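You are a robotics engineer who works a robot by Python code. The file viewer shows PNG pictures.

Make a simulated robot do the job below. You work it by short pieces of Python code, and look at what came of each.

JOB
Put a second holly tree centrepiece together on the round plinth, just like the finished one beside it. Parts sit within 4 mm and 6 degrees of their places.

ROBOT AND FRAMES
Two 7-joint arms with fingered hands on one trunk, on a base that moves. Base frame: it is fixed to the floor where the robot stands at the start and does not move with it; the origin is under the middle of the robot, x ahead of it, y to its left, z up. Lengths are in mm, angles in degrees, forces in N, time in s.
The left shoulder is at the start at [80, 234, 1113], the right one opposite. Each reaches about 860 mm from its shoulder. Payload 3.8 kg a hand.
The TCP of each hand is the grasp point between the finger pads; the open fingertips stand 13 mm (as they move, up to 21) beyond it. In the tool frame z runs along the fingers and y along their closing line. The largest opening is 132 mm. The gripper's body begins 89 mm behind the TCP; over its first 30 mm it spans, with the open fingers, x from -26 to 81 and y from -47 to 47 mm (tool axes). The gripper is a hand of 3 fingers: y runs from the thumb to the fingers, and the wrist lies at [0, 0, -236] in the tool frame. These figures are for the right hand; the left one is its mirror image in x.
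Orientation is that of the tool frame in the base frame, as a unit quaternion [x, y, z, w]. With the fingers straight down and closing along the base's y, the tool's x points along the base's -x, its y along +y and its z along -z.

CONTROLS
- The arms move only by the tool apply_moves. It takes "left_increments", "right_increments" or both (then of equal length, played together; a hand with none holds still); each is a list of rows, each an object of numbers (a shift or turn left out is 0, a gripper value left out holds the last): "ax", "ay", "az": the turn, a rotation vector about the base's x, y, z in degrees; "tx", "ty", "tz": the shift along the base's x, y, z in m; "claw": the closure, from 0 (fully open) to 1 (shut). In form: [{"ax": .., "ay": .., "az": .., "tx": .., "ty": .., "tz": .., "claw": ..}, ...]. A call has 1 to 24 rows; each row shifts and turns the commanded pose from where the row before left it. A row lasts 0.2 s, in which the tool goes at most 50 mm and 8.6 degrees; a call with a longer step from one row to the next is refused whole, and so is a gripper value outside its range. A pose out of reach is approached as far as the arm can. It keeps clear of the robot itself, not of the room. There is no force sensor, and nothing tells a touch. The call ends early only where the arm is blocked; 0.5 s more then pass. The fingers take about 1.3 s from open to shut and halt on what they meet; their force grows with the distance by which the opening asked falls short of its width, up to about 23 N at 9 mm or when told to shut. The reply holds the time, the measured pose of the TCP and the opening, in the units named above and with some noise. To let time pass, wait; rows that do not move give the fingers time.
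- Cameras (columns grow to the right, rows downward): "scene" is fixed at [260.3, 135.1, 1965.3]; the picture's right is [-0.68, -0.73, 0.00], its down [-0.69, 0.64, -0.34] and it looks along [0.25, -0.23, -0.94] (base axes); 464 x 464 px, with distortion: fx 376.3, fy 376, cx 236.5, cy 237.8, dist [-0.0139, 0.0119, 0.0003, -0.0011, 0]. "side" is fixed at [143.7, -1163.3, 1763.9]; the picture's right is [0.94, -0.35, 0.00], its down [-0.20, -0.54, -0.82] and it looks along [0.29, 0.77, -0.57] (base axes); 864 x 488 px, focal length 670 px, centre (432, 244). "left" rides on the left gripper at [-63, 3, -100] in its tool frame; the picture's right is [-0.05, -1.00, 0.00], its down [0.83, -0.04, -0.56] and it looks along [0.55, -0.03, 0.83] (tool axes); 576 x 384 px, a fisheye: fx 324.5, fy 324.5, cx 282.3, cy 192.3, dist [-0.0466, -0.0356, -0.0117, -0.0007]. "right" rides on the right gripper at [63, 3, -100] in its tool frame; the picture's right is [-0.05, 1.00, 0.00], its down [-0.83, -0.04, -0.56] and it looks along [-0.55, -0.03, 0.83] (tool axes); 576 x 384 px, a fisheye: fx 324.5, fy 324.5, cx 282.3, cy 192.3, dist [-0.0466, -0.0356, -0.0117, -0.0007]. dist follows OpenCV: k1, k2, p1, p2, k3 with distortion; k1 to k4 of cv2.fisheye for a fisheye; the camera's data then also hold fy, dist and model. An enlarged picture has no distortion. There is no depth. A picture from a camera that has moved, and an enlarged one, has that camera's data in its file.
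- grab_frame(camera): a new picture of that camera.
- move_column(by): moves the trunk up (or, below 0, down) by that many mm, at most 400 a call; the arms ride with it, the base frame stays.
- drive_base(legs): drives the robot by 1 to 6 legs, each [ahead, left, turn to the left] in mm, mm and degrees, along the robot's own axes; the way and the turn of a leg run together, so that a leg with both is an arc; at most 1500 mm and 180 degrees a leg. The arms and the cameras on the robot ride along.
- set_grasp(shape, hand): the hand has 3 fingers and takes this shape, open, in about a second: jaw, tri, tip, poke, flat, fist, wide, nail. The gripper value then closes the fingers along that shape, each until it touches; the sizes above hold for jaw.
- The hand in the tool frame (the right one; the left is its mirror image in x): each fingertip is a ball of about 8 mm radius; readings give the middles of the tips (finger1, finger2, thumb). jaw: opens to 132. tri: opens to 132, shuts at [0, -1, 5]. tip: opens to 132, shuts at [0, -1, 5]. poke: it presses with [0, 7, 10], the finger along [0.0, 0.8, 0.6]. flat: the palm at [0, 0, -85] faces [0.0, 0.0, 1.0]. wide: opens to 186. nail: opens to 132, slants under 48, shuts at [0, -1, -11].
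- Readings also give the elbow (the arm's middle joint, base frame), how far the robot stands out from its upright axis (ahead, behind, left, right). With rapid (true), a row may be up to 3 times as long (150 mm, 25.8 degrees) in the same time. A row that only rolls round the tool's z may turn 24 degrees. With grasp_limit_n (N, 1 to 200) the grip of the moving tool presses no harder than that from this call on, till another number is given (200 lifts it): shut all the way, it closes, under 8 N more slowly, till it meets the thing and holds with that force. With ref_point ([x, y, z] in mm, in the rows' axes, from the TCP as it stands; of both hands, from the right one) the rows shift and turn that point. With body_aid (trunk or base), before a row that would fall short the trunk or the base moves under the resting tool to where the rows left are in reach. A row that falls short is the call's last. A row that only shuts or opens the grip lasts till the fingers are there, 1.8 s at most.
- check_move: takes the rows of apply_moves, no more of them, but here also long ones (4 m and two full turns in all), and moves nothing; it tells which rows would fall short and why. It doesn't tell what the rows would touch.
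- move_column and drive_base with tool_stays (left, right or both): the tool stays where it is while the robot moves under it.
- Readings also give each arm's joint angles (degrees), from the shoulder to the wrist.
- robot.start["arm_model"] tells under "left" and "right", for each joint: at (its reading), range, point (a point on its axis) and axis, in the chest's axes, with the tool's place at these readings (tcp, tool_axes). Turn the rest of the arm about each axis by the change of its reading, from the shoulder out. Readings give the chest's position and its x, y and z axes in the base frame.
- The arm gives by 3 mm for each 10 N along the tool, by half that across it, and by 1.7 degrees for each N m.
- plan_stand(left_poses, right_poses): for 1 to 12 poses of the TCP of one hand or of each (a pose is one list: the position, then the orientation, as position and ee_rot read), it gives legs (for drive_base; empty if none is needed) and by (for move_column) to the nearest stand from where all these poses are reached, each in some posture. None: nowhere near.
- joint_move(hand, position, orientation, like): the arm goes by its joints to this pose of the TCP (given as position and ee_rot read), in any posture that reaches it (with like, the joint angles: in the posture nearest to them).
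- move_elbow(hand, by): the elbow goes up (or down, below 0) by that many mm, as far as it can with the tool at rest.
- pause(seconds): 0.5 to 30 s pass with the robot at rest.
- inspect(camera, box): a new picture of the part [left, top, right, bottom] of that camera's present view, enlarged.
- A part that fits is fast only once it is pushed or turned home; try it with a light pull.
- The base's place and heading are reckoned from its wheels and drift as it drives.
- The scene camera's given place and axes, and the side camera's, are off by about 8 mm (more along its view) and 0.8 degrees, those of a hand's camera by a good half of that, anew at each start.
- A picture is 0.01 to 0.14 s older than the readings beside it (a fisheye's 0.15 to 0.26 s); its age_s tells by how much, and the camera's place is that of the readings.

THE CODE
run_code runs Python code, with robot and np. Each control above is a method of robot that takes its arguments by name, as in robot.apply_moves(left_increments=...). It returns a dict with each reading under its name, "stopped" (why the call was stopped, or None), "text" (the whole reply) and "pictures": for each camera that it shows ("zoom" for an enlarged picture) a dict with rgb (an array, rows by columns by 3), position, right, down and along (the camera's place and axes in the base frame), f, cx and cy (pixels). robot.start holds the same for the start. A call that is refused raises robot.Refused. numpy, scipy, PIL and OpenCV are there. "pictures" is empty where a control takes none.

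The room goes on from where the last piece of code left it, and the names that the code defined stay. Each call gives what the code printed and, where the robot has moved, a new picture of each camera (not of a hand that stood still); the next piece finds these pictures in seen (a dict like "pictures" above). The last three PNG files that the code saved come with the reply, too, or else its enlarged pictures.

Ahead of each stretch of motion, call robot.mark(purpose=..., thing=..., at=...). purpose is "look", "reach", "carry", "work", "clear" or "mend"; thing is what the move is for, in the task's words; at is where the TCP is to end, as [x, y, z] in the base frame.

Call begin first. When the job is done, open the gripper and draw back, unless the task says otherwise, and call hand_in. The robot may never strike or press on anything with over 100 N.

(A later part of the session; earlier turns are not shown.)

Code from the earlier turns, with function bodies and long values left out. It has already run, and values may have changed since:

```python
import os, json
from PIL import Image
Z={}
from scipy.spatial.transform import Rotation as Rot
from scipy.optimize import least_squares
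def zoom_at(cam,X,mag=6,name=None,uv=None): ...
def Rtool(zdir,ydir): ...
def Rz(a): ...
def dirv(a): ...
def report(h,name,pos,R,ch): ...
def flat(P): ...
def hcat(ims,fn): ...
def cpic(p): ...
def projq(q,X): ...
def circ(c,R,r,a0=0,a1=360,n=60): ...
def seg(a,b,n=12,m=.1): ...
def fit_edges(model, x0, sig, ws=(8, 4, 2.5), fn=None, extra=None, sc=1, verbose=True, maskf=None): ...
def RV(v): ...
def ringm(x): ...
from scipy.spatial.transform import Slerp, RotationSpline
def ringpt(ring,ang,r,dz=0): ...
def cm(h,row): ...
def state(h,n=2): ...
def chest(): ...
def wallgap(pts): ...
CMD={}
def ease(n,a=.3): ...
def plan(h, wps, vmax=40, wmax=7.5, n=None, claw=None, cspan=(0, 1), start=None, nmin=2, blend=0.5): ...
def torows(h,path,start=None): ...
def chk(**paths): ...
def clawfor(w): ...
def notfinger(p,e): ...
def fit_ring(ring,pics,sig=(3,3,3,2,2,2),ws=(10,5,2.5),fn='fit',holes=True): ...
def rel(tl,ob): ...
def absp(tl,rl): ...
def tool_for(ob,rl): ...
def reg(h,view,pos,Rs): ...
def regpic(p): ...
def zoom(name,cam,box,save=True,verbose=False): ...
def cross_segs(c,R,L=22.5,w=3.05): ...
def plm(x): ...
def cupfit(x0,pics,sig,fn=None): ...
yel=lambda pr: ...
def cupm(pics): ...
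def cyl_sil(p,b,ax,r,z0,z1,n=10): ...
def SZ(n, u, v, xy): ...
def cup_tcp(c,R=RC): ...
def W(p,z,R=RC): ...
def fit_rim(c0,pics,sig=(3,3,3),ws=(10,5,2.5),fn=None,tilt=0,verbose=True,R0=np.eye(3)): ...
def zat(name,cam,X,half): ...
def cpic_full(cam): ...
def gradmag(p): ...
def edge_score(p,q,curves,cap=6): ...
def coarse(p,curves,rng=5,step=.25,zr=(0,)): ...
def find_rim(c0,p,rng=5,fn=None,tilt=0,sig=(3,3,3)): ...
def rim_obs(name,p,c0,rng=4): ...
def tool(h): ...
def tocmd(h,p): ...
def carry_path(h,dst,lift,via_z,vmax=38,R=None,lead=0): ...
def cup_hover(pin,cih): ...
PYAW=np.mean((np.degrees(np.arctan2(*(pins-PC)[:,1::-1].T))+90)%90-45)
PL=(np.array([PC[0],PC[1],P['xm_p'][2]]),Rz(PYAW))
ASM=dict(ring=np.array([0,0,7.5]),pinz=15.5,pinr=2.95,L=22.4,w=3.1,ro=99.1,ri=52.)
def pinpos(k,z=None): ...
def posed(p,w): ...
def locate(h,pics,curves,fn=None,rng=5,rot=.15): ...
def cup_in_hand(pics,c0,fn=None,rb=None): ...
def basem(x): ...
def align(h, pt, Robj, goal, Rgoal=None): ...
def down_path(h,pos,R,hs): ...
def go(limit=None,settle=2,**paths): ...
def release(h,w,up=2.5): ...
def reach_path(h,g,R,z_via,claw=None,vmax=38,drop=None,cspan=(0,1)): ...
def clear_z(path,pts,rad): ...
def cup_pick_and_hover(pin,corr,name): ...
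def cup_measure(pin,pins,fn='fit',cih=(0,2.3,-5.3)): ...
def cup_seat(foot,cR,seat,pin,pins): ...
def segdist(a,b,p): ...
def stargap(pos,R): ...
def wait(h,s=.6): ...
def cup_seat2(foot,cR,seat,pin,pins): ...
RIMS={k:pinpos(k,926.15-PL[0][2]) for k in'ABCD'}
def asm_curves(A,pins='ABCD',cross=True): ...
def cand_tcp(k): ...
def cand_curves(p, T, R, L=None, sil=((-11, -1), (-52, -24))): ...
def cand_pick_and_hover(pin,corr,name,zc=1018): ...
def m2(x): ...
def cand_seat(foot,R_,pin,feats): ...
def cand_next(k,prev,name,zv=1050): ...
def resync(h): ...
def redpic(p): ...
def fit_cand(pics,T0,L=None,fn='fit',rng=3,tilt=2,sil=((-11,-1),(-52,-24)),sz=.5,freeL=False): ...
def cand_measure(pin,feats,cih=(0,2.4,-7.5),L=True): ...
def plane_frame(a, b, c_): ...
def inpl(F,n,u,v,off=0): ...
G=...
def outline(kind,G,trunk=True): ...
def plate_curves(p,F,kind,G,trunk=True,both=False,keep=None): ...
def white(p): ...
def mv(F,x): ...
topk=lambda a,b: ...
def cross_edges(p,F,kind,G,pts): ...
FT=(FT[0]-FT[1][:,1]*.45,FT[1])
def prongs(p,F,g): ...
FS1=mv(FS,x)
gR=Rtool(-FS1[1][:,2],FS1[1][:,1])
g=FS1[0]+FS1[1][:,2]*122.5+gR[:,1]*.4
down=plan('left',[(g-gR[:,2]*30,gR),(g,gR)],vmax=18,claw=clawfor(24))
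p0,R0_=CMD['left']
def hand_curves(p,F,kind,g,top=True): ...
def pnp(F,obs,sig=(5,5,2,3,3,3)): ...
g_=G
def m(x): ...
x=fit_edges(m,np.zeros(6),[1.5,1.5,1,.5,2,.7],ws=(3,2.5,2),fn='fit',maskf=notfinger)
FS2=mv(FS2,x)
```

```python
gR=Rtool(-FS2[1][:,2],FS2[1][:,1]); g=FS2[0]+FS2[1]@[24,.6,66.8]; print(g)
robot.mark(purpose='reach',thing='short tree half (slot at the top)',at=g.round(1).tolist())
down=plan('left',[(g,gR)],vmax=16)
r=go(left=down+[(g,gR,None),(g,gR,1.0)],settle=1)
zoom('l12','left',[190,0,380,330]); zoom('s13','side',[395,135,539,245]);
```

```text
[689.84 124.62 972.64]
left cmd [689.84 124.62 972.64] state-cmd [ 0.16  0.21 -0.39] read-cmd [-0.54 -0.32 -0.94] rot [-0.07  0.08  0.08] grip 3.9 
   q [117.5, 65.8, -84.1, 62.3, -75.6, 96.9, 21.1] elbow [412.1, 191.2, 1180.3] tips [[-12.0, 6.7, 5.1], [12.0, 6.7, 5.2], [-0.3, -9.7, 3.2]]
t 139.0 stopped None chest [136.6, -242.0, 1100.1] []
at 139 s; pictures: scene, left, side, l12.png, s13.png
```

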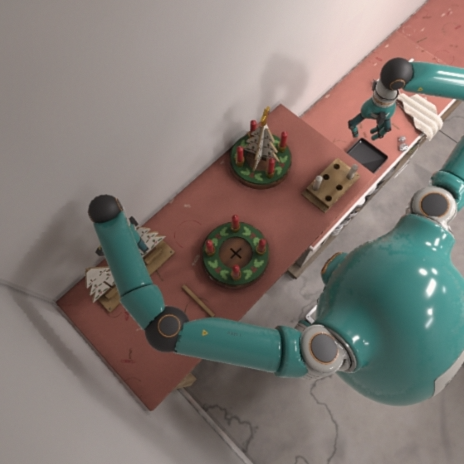

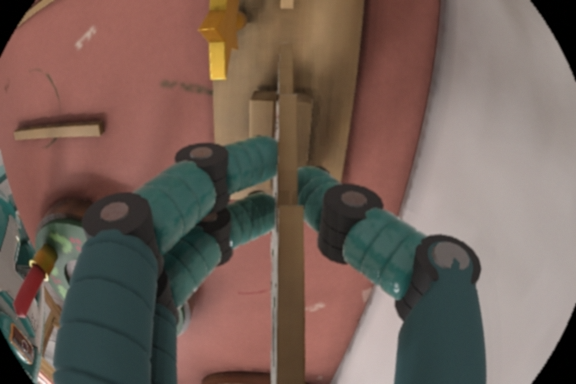

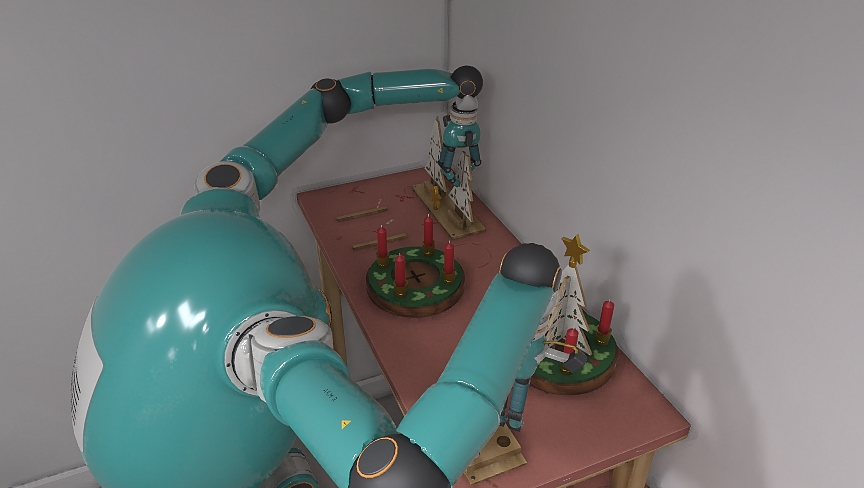

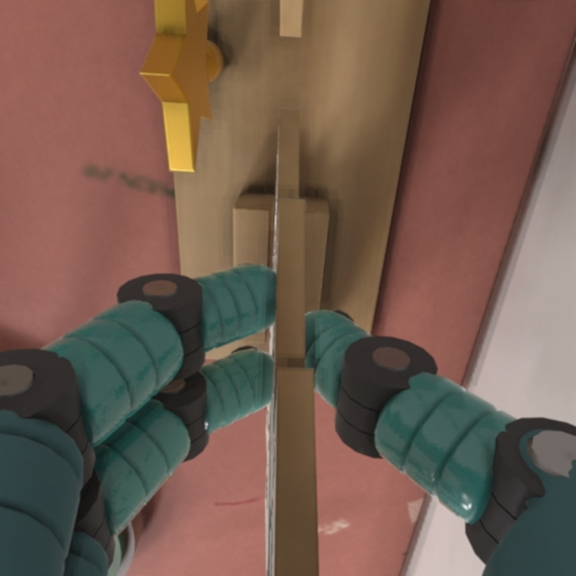

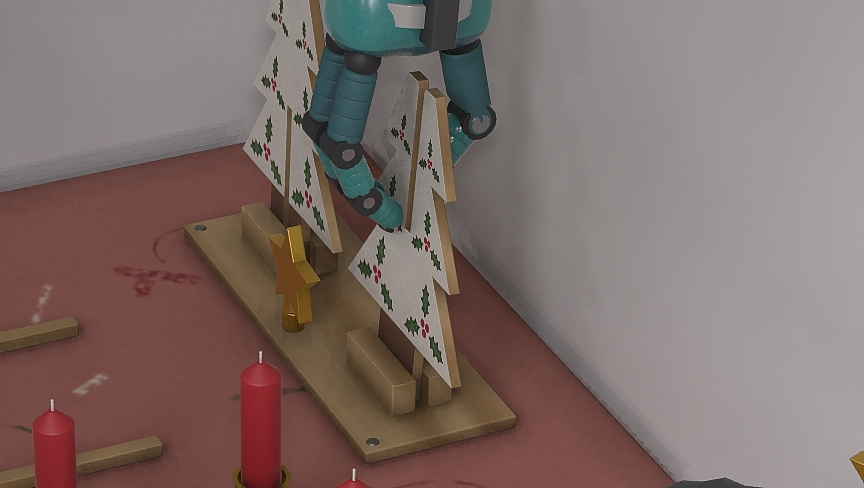

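```python
SH=rel((g,gR),FS2); SH=(SH[0]+[0,-.6,0],SH[1]); print(SH)
ZB=905.7
SGOAL=(np.r_[PL[0][:2],ZB],Rz(PYAW))   # plate x along the plinth's x
def tf(pos,yaw): return tool_for((np.array(pos,float),Rz(yaw)),SH)
tg=tool_for(SGOAL,SH); print(tg)
robot.mark(purpose='carry',thing='short tree half (slot at the top)',at=tg[0].round(1).tolist())
c0=SGOAL[0]; ax_=dirv(PYAW)
route=[(g-gR[:,2]*z,gR,None) for z in(5,15,28)]
route+=plan('left',[tf([689,92,ZB+50],91),tf([672,-15,ZB+50],42),tf(c0+ax_*150+[0,0,50],PYAW),tf(c0+ax_*50+[0,0,45],PYAW),tf(c0+[0,0,30],PYAW)],vmax=34,wmax=8.4,start=route[-1][:2])
for p_,R_,_ in route:
    F=absp((p_,R_),SH); print(F[0].round(0),[round(min(np.linalg.norm((F[0]+F[1][:,0]*s-RIMS[k])[:2]) for s in np.linspace(-66,66,23))-13) for k in'AB'],end=' ')
r=chk(left=route); assert 'every row' in r['text']
r=go(left=route,settle=3)
if len(route)>21: wait('left')
zoom('l13','left',[150,0,420,330]); zoom('s14','side',[343,205,487,305]); zoom('t14','scene',[192,205,280,293]);
```

```text
(array([24. , -1.2, 66.8]), array([[-1.,  0., -0.],
       [ 0.,  1., -0.],
       [-0.,  0., -1.]]))
(array([530.42, -83.5 , 972.5 ]), array([[-1.  , -0.04, -0.  ],
       [-0.04,  1.  ,  0.  ],
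       [-0.  , -0.  , -1.  ]]))
[688. 100. 911.] [201, 136] [689. 100. 921.] [202, 136] [690. 100. 934.] [202, 137] [689.  97. 943.] [199, 135] [688.  85. 955.] [186, 125] [685.  67. 956.] [165, 108] [682.  49. 956.] [145, 92] [679.  31. 956.] [126, 80] [676.  14. 956.] [110, 69] [673.  -3. 956.] [95, 62] [670. -19. 956.] [82, 56] [667. -33. 956.] [72, 52] [663. -46. 956.] [63, 49] [659. -58. 956.] [57, 46] [653. -66. 955.] [54, 40] [636. -77. 955.] [44, 38] [604. -82. 953.] [40, 40] [571. -83. 951.] [40, 40] [539. -84. 945.] [40, 40] [517. -85. 939.] [40, 40] [506. -86. 936.] [40, 40] [21] every row is in reach
left cmd [ 530.42  -83.5  1002.5 ] state-cmd [0.25 0.17 0.  ] read-cmd [-0.22  0.1   0.4 ] rot [ 0.12 -0.11  0.29] grip 3.9 
   q [121.6, 66.0, -73.0, 112.7, -70.7, 94.0, -16.1] elbow [408.5, 188.8, 1208.7] tips [[-12.2, 7.2, 5.0], [11.8, 7.4, 5.0], [-0.3, -10.2, 3.0]]
t 143.9 stopped None chest [134.7, -241.5, 1101.2] []
at 144 s; pictures: scene, left, side, l13.png, s14.png, t14.png
```

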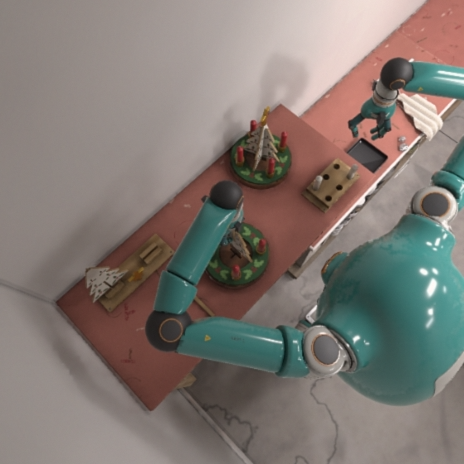

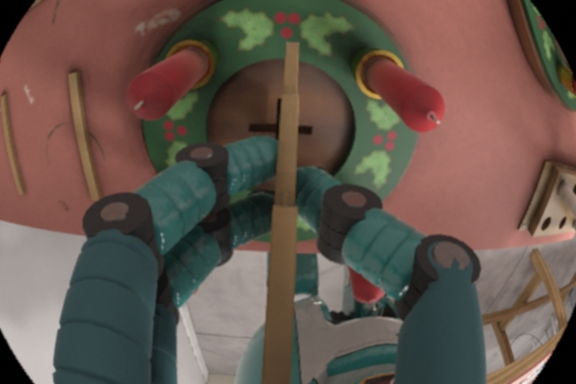

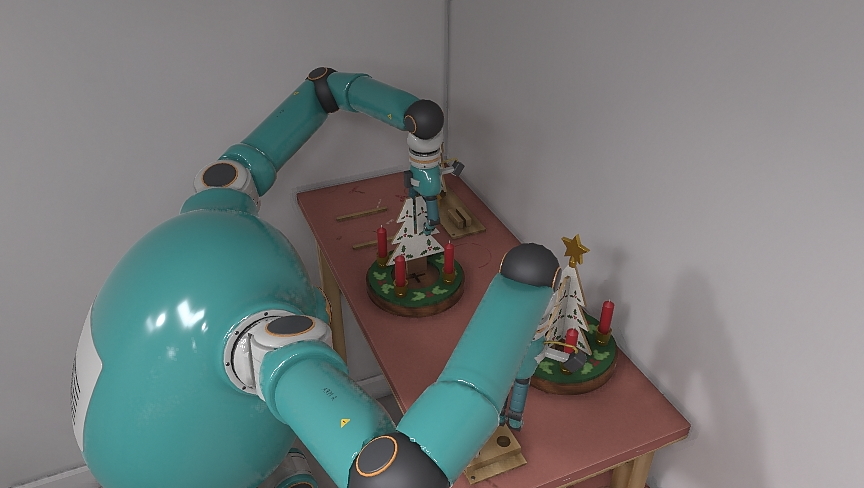

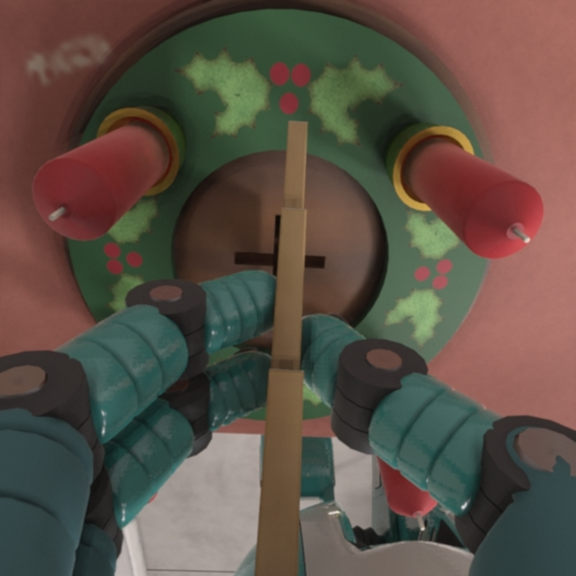

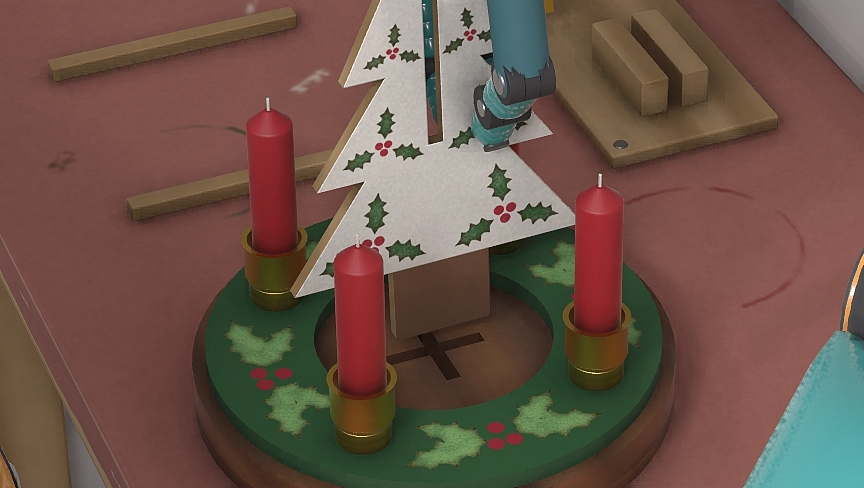

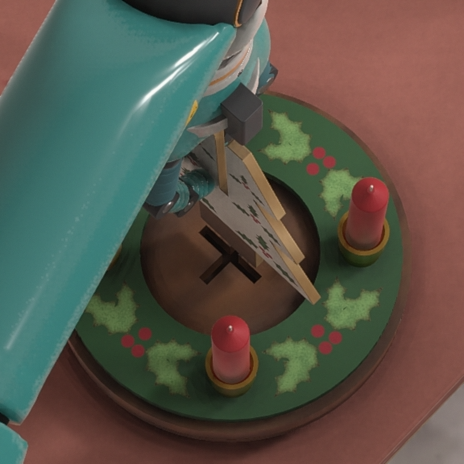

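```python
def loc_fixed(p,feats='',ws=(4,2.5,2)):
    # image-plane shift of a fixed camera against the plinth; returns a posed picture
    q0=cpic(p)
    def mk(x): q=dict(q0); q['cx']=q0['cx']+x[0]; q['cy']=q0['cy']+x[1]; return dict(q=q,p=p)
    cv=asm_curves(ASM,feats)+[circ(PL[0],PL[1],105,n=60)]
    def m(x): pp=mk(x); return [(pp,*c) for c in cv]
    x=fit_edges(m,[0,0],[3,3],ws=ws,maskf=notfinger,verbose=False); return mk(x),x
def plate_views(F,kind):
    out={}
    s=zoom('sv','side',[343,228,487,309],save=False); out['side'],x1=loc_fixed(s)
    t=zoom('tv','scene',[197,215,274,292],save=False); out['scene'],x2=loc_fixed(t)
    c=F[0]+F[1][:,2]*95
    for cam,k,xx in[('side','side2',x1),('scene','scene2',x2)]:
        p=zoom_at(cam,c,name=None); q=cpic(p); q['cx']+=xx[0]; q['cy']+=xx[1]; out[k]=dict(q=q,p=p)
    print('fixed cam shifts',x1,x2); return out
zoom('l13b','left',[225,20,355,230],save=False)
locate('left',[Z['l13'],Z['l13b']],asm_curves(ASM,''),rng=3,fn='fit2')
F0=absp(tool('left'),SH); V=plate_views(F0,'short')
F1=pnp(F0,[('l13',(G['w3'],3,G['h3']),(269,369)),('l13',(G['w3'],-3,G['h3']),(304,371)),('l13',(G['w2'],3,G['h2']),(281,208)),('l13',(G['w2'],-3,G['h2']),(306,209)),('l13',(G['w1'],3,0),(288,122)),('l13',(G['w1'],-3,0),(307,122)),('s14',(-G['w1'],-3,0),(296,297)),('s14',(-G['w2'],-3,G['h2']),(319,193)),('s14',(-G['w3'],-3,G['h3']),(346,87)),('s14',(G['w2'],-3,G['h2']),(553,133))])
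def trunk_curves(p,F,g,kind,ch=3):
    q=p['q']; sg=np.sign((q['position']-F[0])@F[1][:,1]); f=lambda s,h: F[0]+F[1]@[s,sg*g['th']/2,h]
    o=[(p,*seg(f(s*g['tw'],-4),f(s*g['tw'],g['hb']+ch),12,.05)) for s in(1,-1)]
    return o+[(p,*seg(f(s*(g['tw']-ch),g['hb']),f(s*(0 if kind=='short' else 6),g['hb']),8,.05)) for s in(1,-1)]
def m(x):
    F=mv(F1,x); g=dict(G,tw=x[6],hb=x[7]); o=hand_curves(Z['l13'],F,'short',g,top=False)+hand_curves(Z['l13b'],F,'short',g,top=False)
    for k in['side','side2']: o+=plate_curves(V[k],F,'short',g,False)
    o+=plate_curves(V['scene'],F,'short',g,False,keep=lambda a,b:a[0]<0)
    return o+trunk_curves(V['side'],F,g,'short')
x=fit_edges(m,np.r_[np.zeros(6),22,-38.3],[1,1,1,1,1,1,.7,1],ws=(4,2.5,2),fn='fit',maskf=notfinger); F2=mv(F1,x); G.update(tw=x[6],hb=x[7])
def rep(F,goal):
    foot=F[0]+F[1][:,2]*G['hb']; print('foot - slot (plinth axes)',PL[1].T@(foot-PL[0]),'rot',np.degrees(Rot.from_matrix(F[1]@goal[1].T).as_rotvec())); return foot
foot=rep(F2,SGOAL); print(rel(tool('left'),F2))
im=Image.open('fit.png'); M=Image.new('RGB',(2016,1064)); M.paste(im.crop((0,0,2016,576)),(0,0)); M.paste(im.crop((2016,0,im.width,488)),(0,576)); M.save('fit.png'); os.remove('fit2.png')
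```

```text
n 311 inl 0.93 med 0.27 x [-0.29  0.95  1.8  -0.05 -0.01  0.02] sd [0.25 0.41 0.16 0.1  0.07 0.08]
fixed cam shifts [0.56 1.27] [ 0.16 -0.08]
pnp [ 1.27 -4.34  1.22 -2.18 -0.17  0.83] res 1.2
n 402 inl 0.93 med 0.26 x [  0.2    1.17  -0.85   0.2   -0.47  -1.26  21.87 -38.55] sd [0.04 0.07 0.06 0.04 0.04 0.05 0.09 0.18]
foot - slot (plinth axes) [ 2.02 -3.66 12.84] rot [-1.95 -0.78 -0.1 ]
(array([22.69, -4.44, 66.43]), array([[-1.  , -0.01,  0.01],
       [-0.01,  1.  ,  0.04],
       [-0.01,  0.04, -1.  ]]))
at 144 s; pictures: none, as the robot has not moved
```

View /workdir/runs/start0/fit.png

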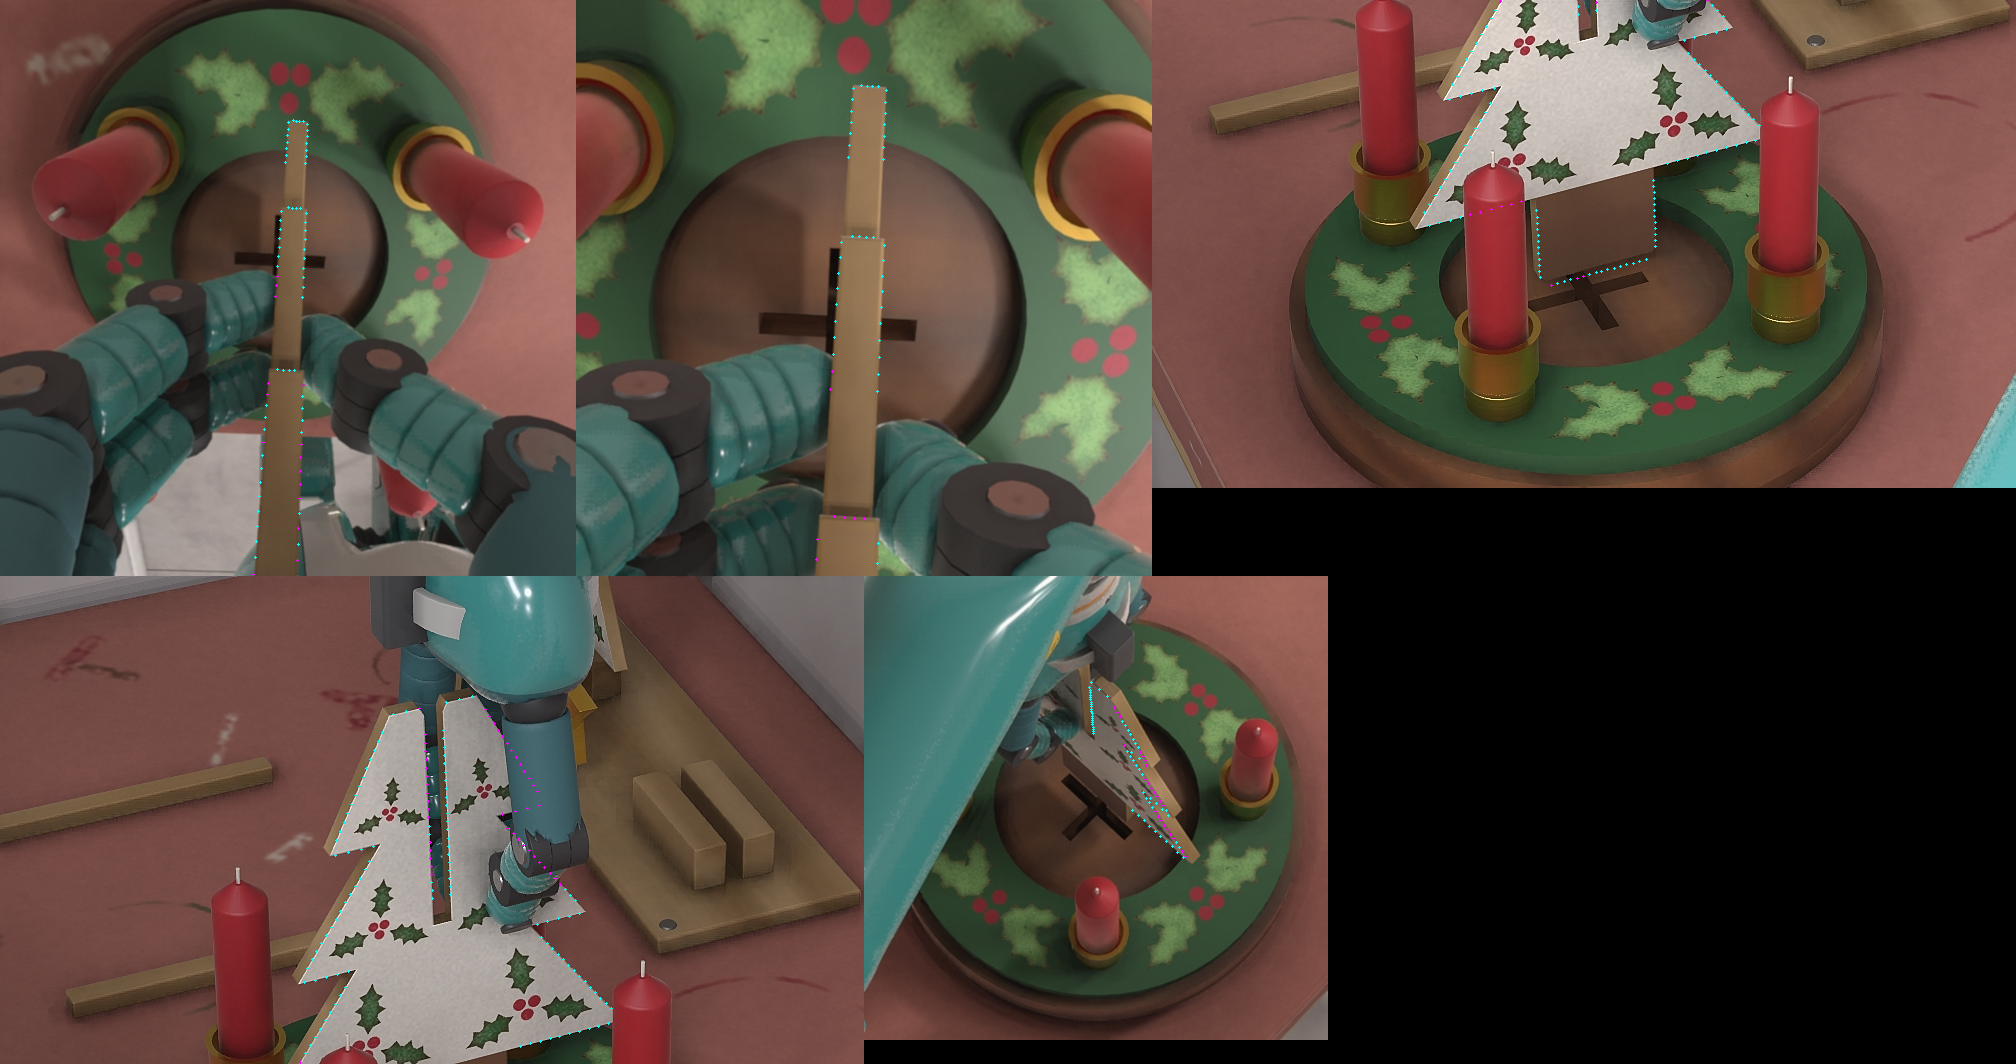

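```python
SH=rel(tool('left'),F2)
pos,R=align('left',foot,F2[1],PL[0],SGOAL[1])
p0,R0_=CMD['left']
r=go(left=plan('left',[(pos+[0,0,7],R),(pos+[0,0,2.5],R)],n=4),settle=4)
def short_measure(show=True):
    a=zoom('l13','left',[150,0,420,330],save=False); b=zoom('l13b','left',[225,20,355,230],save=False)
    locate('left',[a,b],asm_curves(ASM,''),rng=3)
    F1=absp(tool('left'),SH); V=plate_views(F1,'short')
    vis=(F1[0][2]+G['hb'])>PL[0][2]-1
    def m(x):
        F=mv(F1,x); o=hand_curves(a,F,'short',G,top=False)+hand_curves(b,F,'short',G,top=False)
        for k in['side','side2']: o+=plate_curves(V[k],F,'short',G,False)
        o+=plate_curves(V['scene'],F,'short',G,False,keep=lambda a,b:a[0]<0)
        return o+(trunk_curves(V['side'],F,G,'short') if vis else [])
    x=fit_edges(m,np.zeros(6),[1,1,1,1,1,1],ws=(7,4,2.5,2),fn='fit',maskf=notfinger); F=mv(F1,x)
    hcat([Image.fromarray(b['rgb']),Image.fromarray(V['side']['p']['rgb']).crop((300,50,700,400)).resize((658,576),Image.BICUBIC),Image.fromarray(V['scene']['p']['rgb']).crop((140,140,340,340)).resize((576,576),Image.BICUBIC)],'view'); os.remove('fit.png')
    return F,rep(F,SGOAL)
F3,foot=short_measure()
```

```text
left cmd [529.67 -83.46 992.02] state-cmd [0.33 0.12 0.14] read-cmd [1.83 1.06 0.18] rot [-0.24 -0.06  0.31] grip 3.3 
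   q [121.0, 64.8, -74.0, 112.3, -71.6, 94.6, -15.7] elbow [413.2, 184.1, 1207.8] tips [[-11.9, 7.1, 4.8], [12.1, 7.3, 5.0], [-0.0, -10.3, 3.4]]
t 145.6 stopped None chest [134.7, -241.5, 1101.2] []
n 277 inl 0.89 med 0.27 x [ 0.45  1.74  1.2  -0.2   0.01  0.  ] sd [0.24 0.49 0.17 0.13 0.07 0.07]
fixed cam shifts [0.59 1.36] [ 0.14 -0.05]
n 400 inl 0.93 med 0.18 x [-0.23 -0.25  0.25 -0.19  0.3   0.32] sd [0.04 0.06 0.06 0.04 0.04 0.05]
foot - slot (plinth axes) [ 0.02 -0.79  2.42] rot [-0.7   0.46  0.3 ]
at 146 s; pictures: scene, left, side, view.png
```

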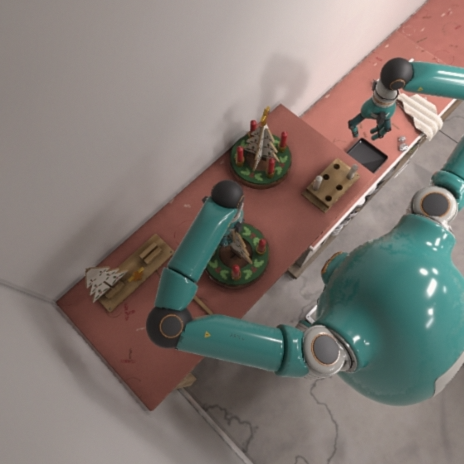

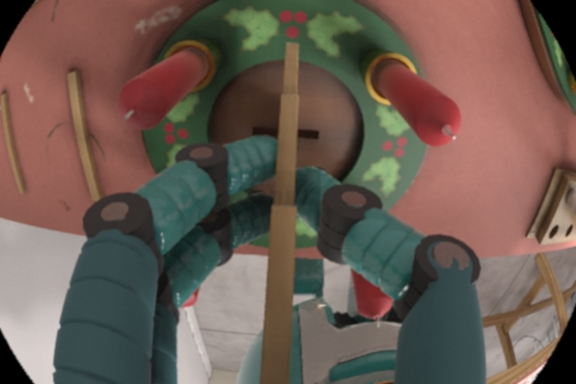

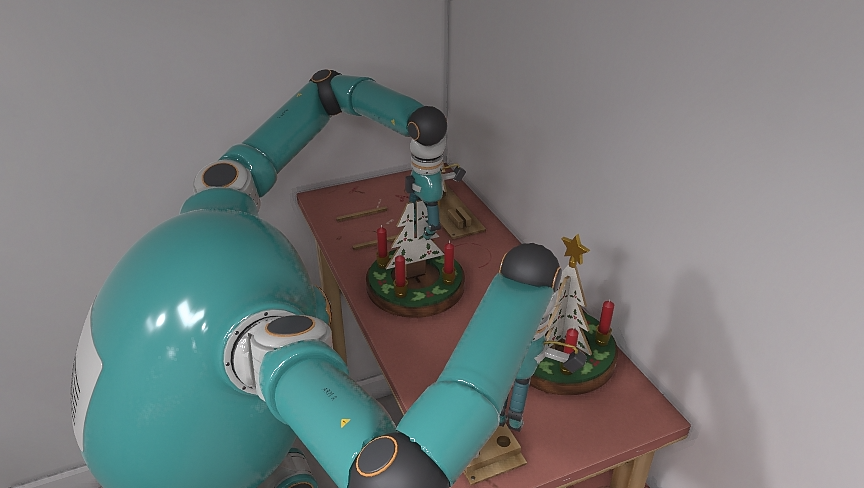

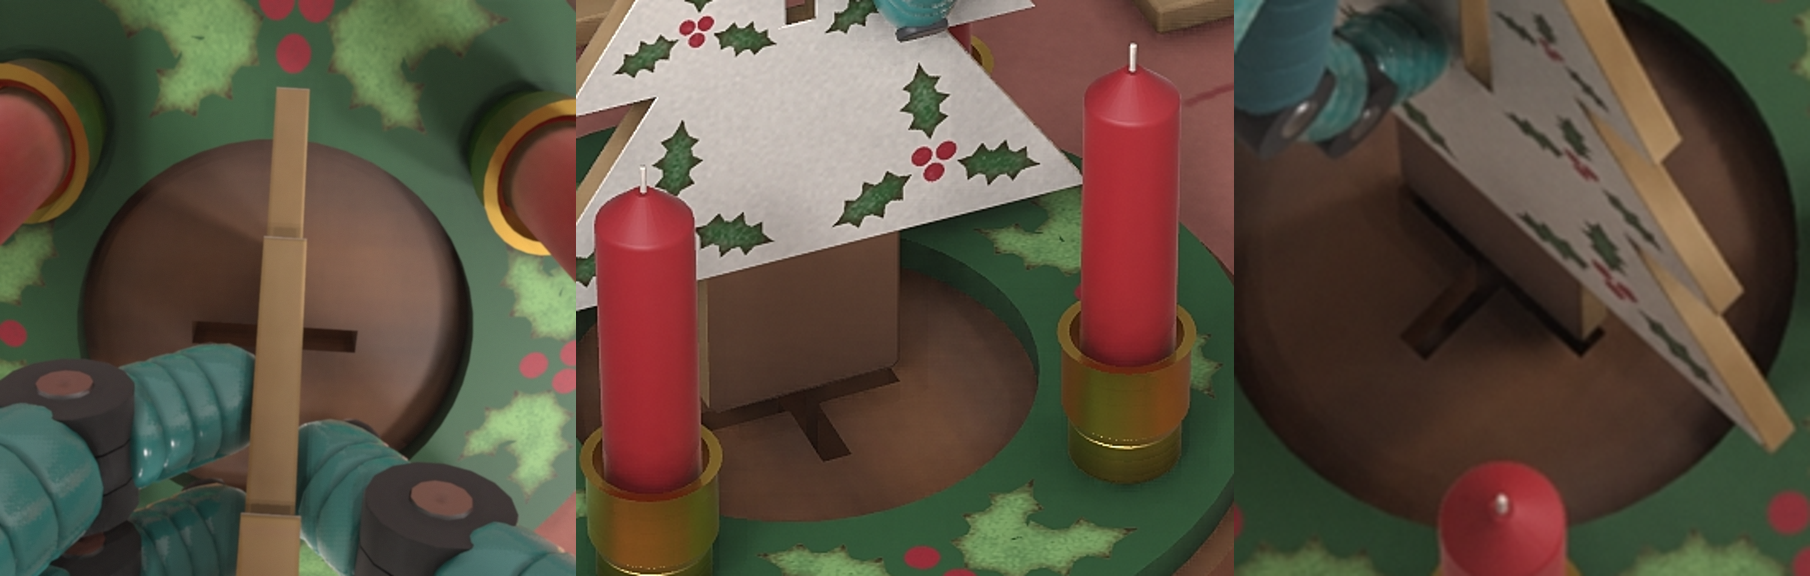

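```python
SH=rel(tool('left'),F3)
pos,R=align('left',foot,F3[1],PL[0],SGOAL[1])
r=go(left=down_path('left',pos,R,[2.2,1.5,0,-1.5,-3.5]),settle=3)
F4,foot=short_measure(); print(rel(tool('left'),F4)[0],SH[0])
```

```text
left cmd [528.78 -84.06 986.34] state-cmd [0.38 0.06 0.08] read-cmd [-0.08  0.06  0.76] rot [-0.02  0.09  0.02] grip 3.3 
   q [120.8, 64.0, -74.5, 113.0, -72.7, 94.6, -15.1] elbow [416.1, 179.3, 1204.3] tips [[-11.6, 6.8, 5.2], [12.4, 6.8, 5.3], [0.0, -9.6, 2.5]]
t 147.3 stopped None chest [134.7, -241.5, 1101.2] []
n 255 inl 0.94 med 0.27 x [ 0.13  0.88  0.81 -0.03  0.01  0.01] sd [0.23 0.36 0.15 0.1  0.07 0.08]
fixed cam shifts [0.6  1.36] [ 0.13 -0.05]
n 382 inl 0.98 med 0.29 x [-0.   -0.15  0.2  -0.06 -0.1   0.07] sd [0.05 0.06 0.06 0.03 0.04 0.05]
foot - slot (plinth axes) [-0.52  0.19 -3.72] rot [ 0.43  0.07 -0.22]
[22.95 -4.81 65.97] [22.94 -4.67 66.18]
at 147 s; pictures: scene, left, side, view.png
```

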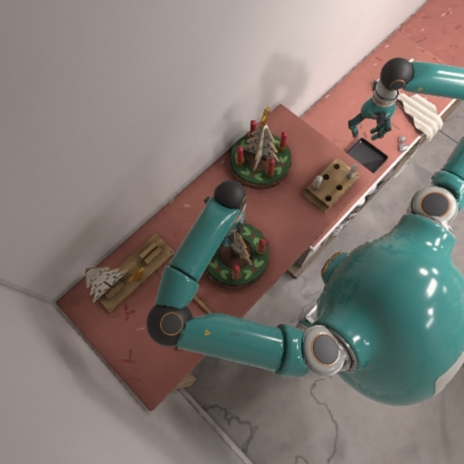

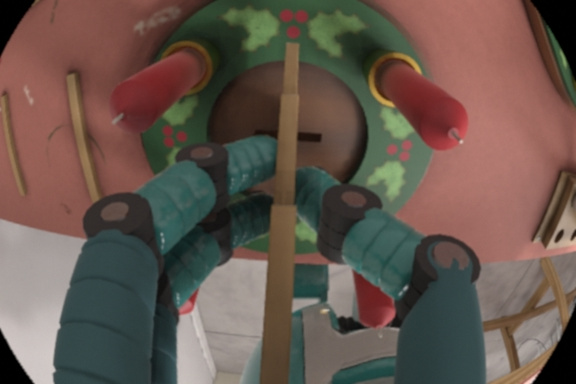

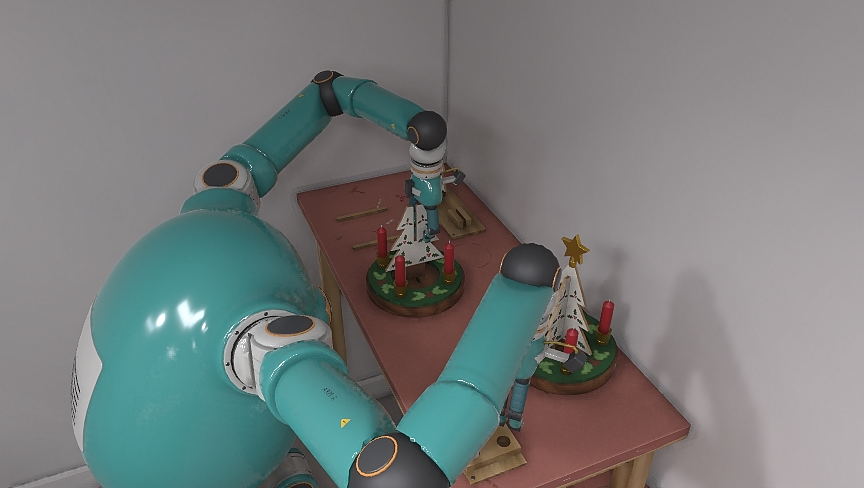

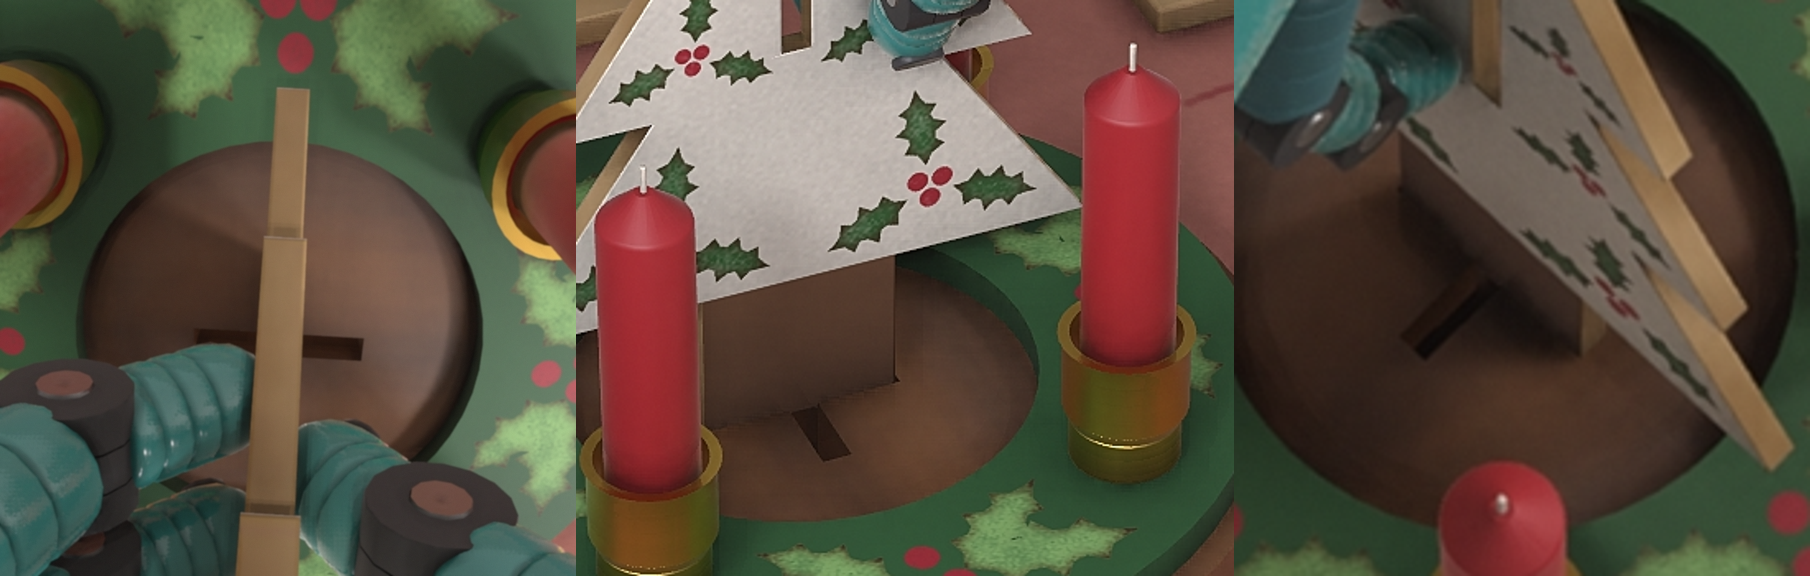

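```python
MT=(np.array([691.2,-375.9,904.7]),Rz(112.3)); MS=(MT[0].copy(),Rz(22.3))
def m(x):
    o=[]
    for n in['r1_model','s_mod_lo','s_mod_top']: o+=plate_curves(Z[n],mv(MT,x[:6]),'tall',G,False,keep=lambda a,b:abs(a[0])>30 or abs(b[0])>30)
    for n in['t_grain','s_mod_lo','t_model']: o+=plate_curves(Z[n],mv(MS,x[6:]),'short',G,False,keep=lambda a,b:a[0]<-30 or b[0]<-30)
    return o
x=fit_edges(m,np.zeros(12),[1,1,2,.5,.5,1]*2,ws=(4,3,2)); print('model z',MT[0][2]+x[2],MS[0][2]+x[8]); MT=mv(MT,x[:6])
SH=rel(tool('left'),F4)
pos,R=align('left',foot,F4[1],PL[0]+[-.2,0,0],SGOAL[1])
robot.mark(purpose='work',thing='short tree half (slot at the top)',at=(pos-[0,0,21]).round(1).tolist())
r=go(left=down_path('left',pos,R,[-6,-10,-14,-18,-20.5,-22]),settle=2)
F5,foot=short_measure(); print(F5[0],rel(tool('left'),F5)[0],SH[0])
```

```text
n 420 inl 0.96 med 0.16 x [ 0.54  0.25  1.9  -0.29 -0.02  0.19  0.9   0.21  2.6  -0.07 -0.47  0.32] sd [0.11 0.13 0.12 0.06 0.05 0.09 0.24 0.27 0.17 0.09 0.14 0.32]
model z 906.5976707545324 907.3029481801348
left cmd [528.98 -83.36 968.07] state-cmd [0.19 0.03 0.1 ] read-cmd [1.22 0.56 3.73] rot [ 0.08 -0.42 -0.21] grip 3.8 
   q [119.1, 64.3, -74.9, 114.3, -74.7, 92.9, -14.7] elbow [416.6, 182.4, 1194.1] tips [[-11.6, 7.2, 5.0], [12.4, 7.1, 4.9], [0.1, -10.3, 3.3]]
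t 149.0 stopped None chest [134.3, -241.6, 1101.3] []
n 224 inl 0.94 med 0.2 x [ 0.33  2.    4.25 -0.03  0.05  0.92] sd [0.31 0.64 0.19 0.1  0.1  0.38]
fixed cam shifts [0.59 1.38] [ 0.11 -0.09]
n 396 inl 0.88 med 0.35 x [-0.57  0.54  0.49  0.17  0.65 -0.28] sd [0.06 0.06 0.08 0.04 0.04 0.05]
foot - slot (plinth axes) [ -0.22   0.55 -18.21] rot [0.21 0.13 0.43]
[506.34 -85.32 906.77] [23.48 -4.22 65.5 ] [22.95 -4.81 65.97]
at 149 s; pictures: scene, left, side, view.png
```

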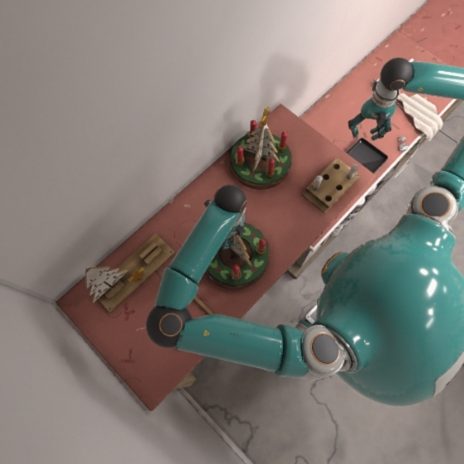

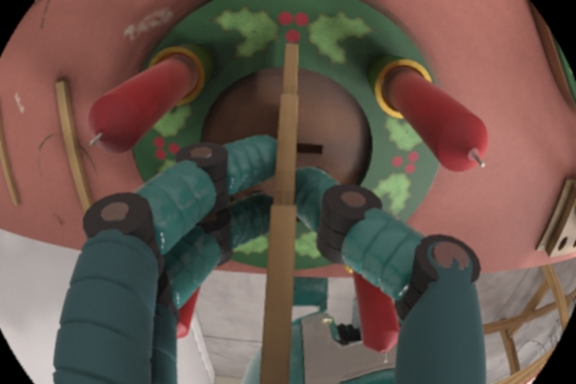

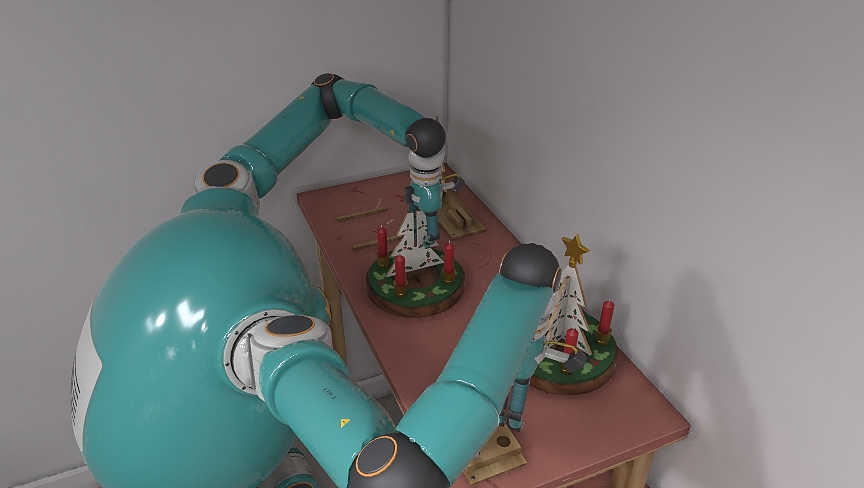

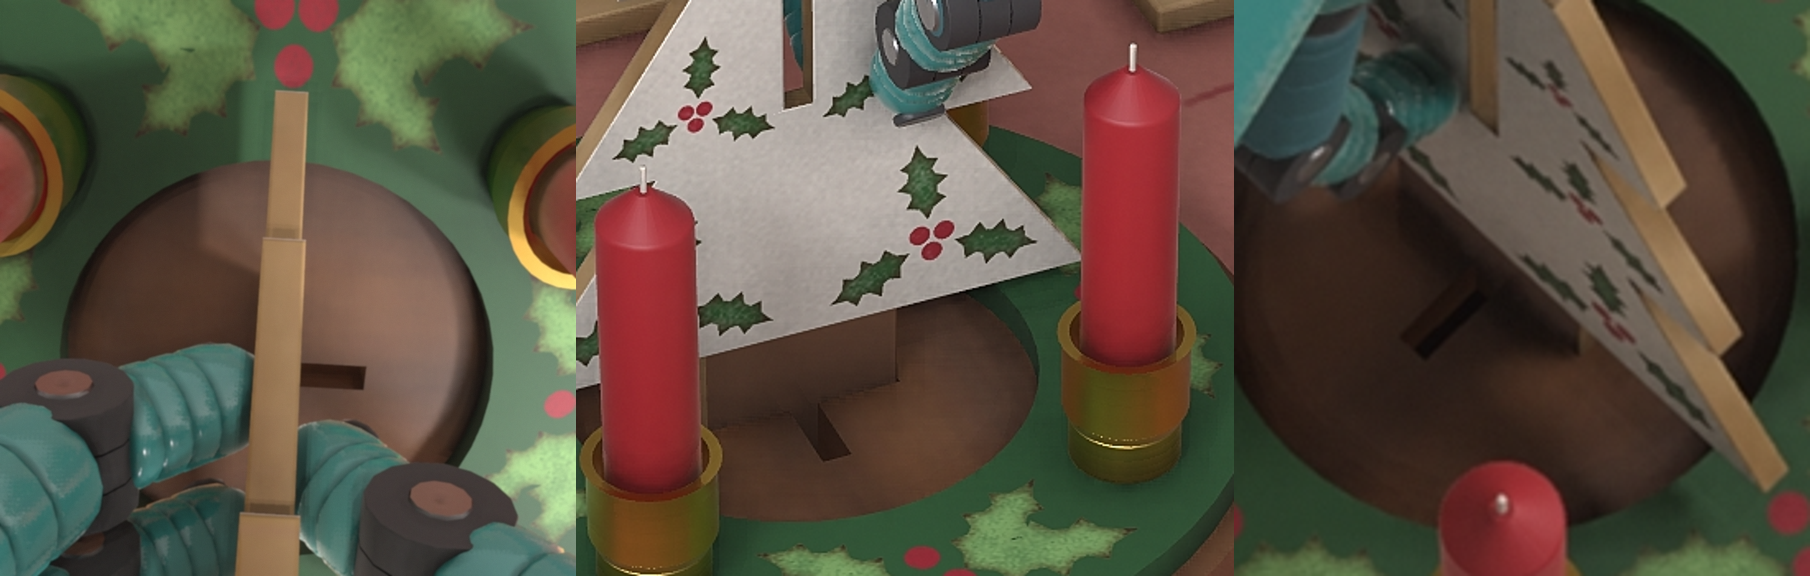

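```python
SFIN=F5
def tall_rel(a,side=-1):
    # tool pose in the plate frame; the hand comes from the plate's `side` (x sign), leaning a degrees
    s,h={45:(23.3,110.5),52:(22.4,112),60:(21,114),70:(19.3,116)}[a]; t=np.radians(a)
    z=np.array([-side*np.sin(t),0,-np.cos(t)]); R=Rtool(z,[0,-side,0]); return np.array([side*s,1.5*-side,h])-z*4.3,R
TGOAL=(np.r_[PL[0][:2],906.7],Rz(PYAW-90))
p0,R0_=CMD['left']
for a in(45,52,60):
    TR=tall_rel(a); g,gR=absp(FT,TR); TH=rel((g,gR),FT)
    tt=lambda pos,yaw: tool_for((np.array(pos,float),Rz(yaw)),TH)+(None,)
    seq=[(p0+[0,0,105],R0_,None),(np.array([640,100,1085.]),Slerp([0,1],Rot.from_matrix([R0_,gR]))(.7).as_matrix(),None),(g-gR[:,2]*55,gR,None),(g,gR,None),(g+[0,0,45],gR,None),
         tt([680,170,990],70),tt([690,80,1030],20),tt([640,0,1090],-40),tt([506,-86,1100],-87.5),tt([506,-86,906.7],-87.5)]
    print(a,g.round(0)); chk(left=seq[:5]); chk(left=seq)
    for k in(3,4,6,8,9): report('left',k,*seq[k][:2],chest())
```

```text
45 [ 684.  224. 1019.]
[5] every row is in reach
[10] every row is in reach
   left 3 margin 23 q [137.  -0. 122.  70.  33.  61. -28.] elbow [ 456. -120. 1198.] ez 1001-1283 worst wall 157
   left 4 margin 25 q [140.   2. 122.  67.  30.  65. -29.] elbow [ 450. -113. 1223.] ez 1035-1298 worst wall 168
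   left 6 margin 30 q [ 139.   84.  -87.  112. -104.   85.  -16.] elbow [ 318.  241. 1258.] ez 1057-1318 worst wall 88
   left 8 margin 34 q [ 135.   91.  -75.  101.  -31.   81. -131.] elbow [ 284.  265. 1246.] ez 1112-1286 worst wall 65
   left 9 margin 26 q [  60.   67.   -3.  118.  -66.   89. -120.] elbow [ 318.  268. 1012.] ez 984-1341 worst wall 31
52 [ 684.  225. 1020.]
[5] every row is in reach
[10] every row is in reach
   left 3 margin 21 q [ 97.  -0.  50.  72.  89.  94. -45.] elbow [ 466.  -72. 1011.] ez 981-1281 worst wall 169
   left 4 margin 22 q [106.  -1.  58.  70.  81.  91. -47.] elbow [ 473.  -87. 1056.] ez 1013-1298 worst wall 174
   left 6 margin 26 q [ 131.   85.  -79.  118. -113.   86.  -12.] elbow [ 319.  249. 1241.] ez 1023-1315 worst wall 81
   left 8 margin 38 q [ 121.   93.  -60.  102.  -28.   77. -132.] elbow [ 281.  277. 1221.] ez 1080-1275 worst wall 54
   left 9 margin 26 q [  54.   65.    0.  118.  -63.   85. -124.] elbow [302. 271. 993.] ez 965-1343 worst wall 25
60 [ 684.  226. 1022.]
[5] every row is in reach
[10] every row is in reach
   left 3 margin 22 q [ 93.  -1.  44.  73.  87.  91. -43.] elbow [457. -73. 987.] ez 964-1264 worst wall 179
   left 4 margin 23 q [ 98.  -0.  46.  71.  84.  92. -46.] elbow [ 467.  -74. 1018.] ez 993-1284 worst wall 190
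   left 6 margin 20 q [ 109.   82.  -55.  124. -126.   94.  -12.] elbow [ 337.  258. 1188.] ez 986-1311 worst wall 75
   left 8 margin 40 q [  97.   92.  -35.  104.  -28.   74. -132.] elbow [ 285.  288. 1181.] ez 1045-1261 worst wall 43
   left 9 margin 27 q [  48.   69.   -0.  117.  -56.   75. -132.] elbow [276. 285. 998.] ez 968-1202 worst wall 20
at 149 s; pictures: scene, side
```

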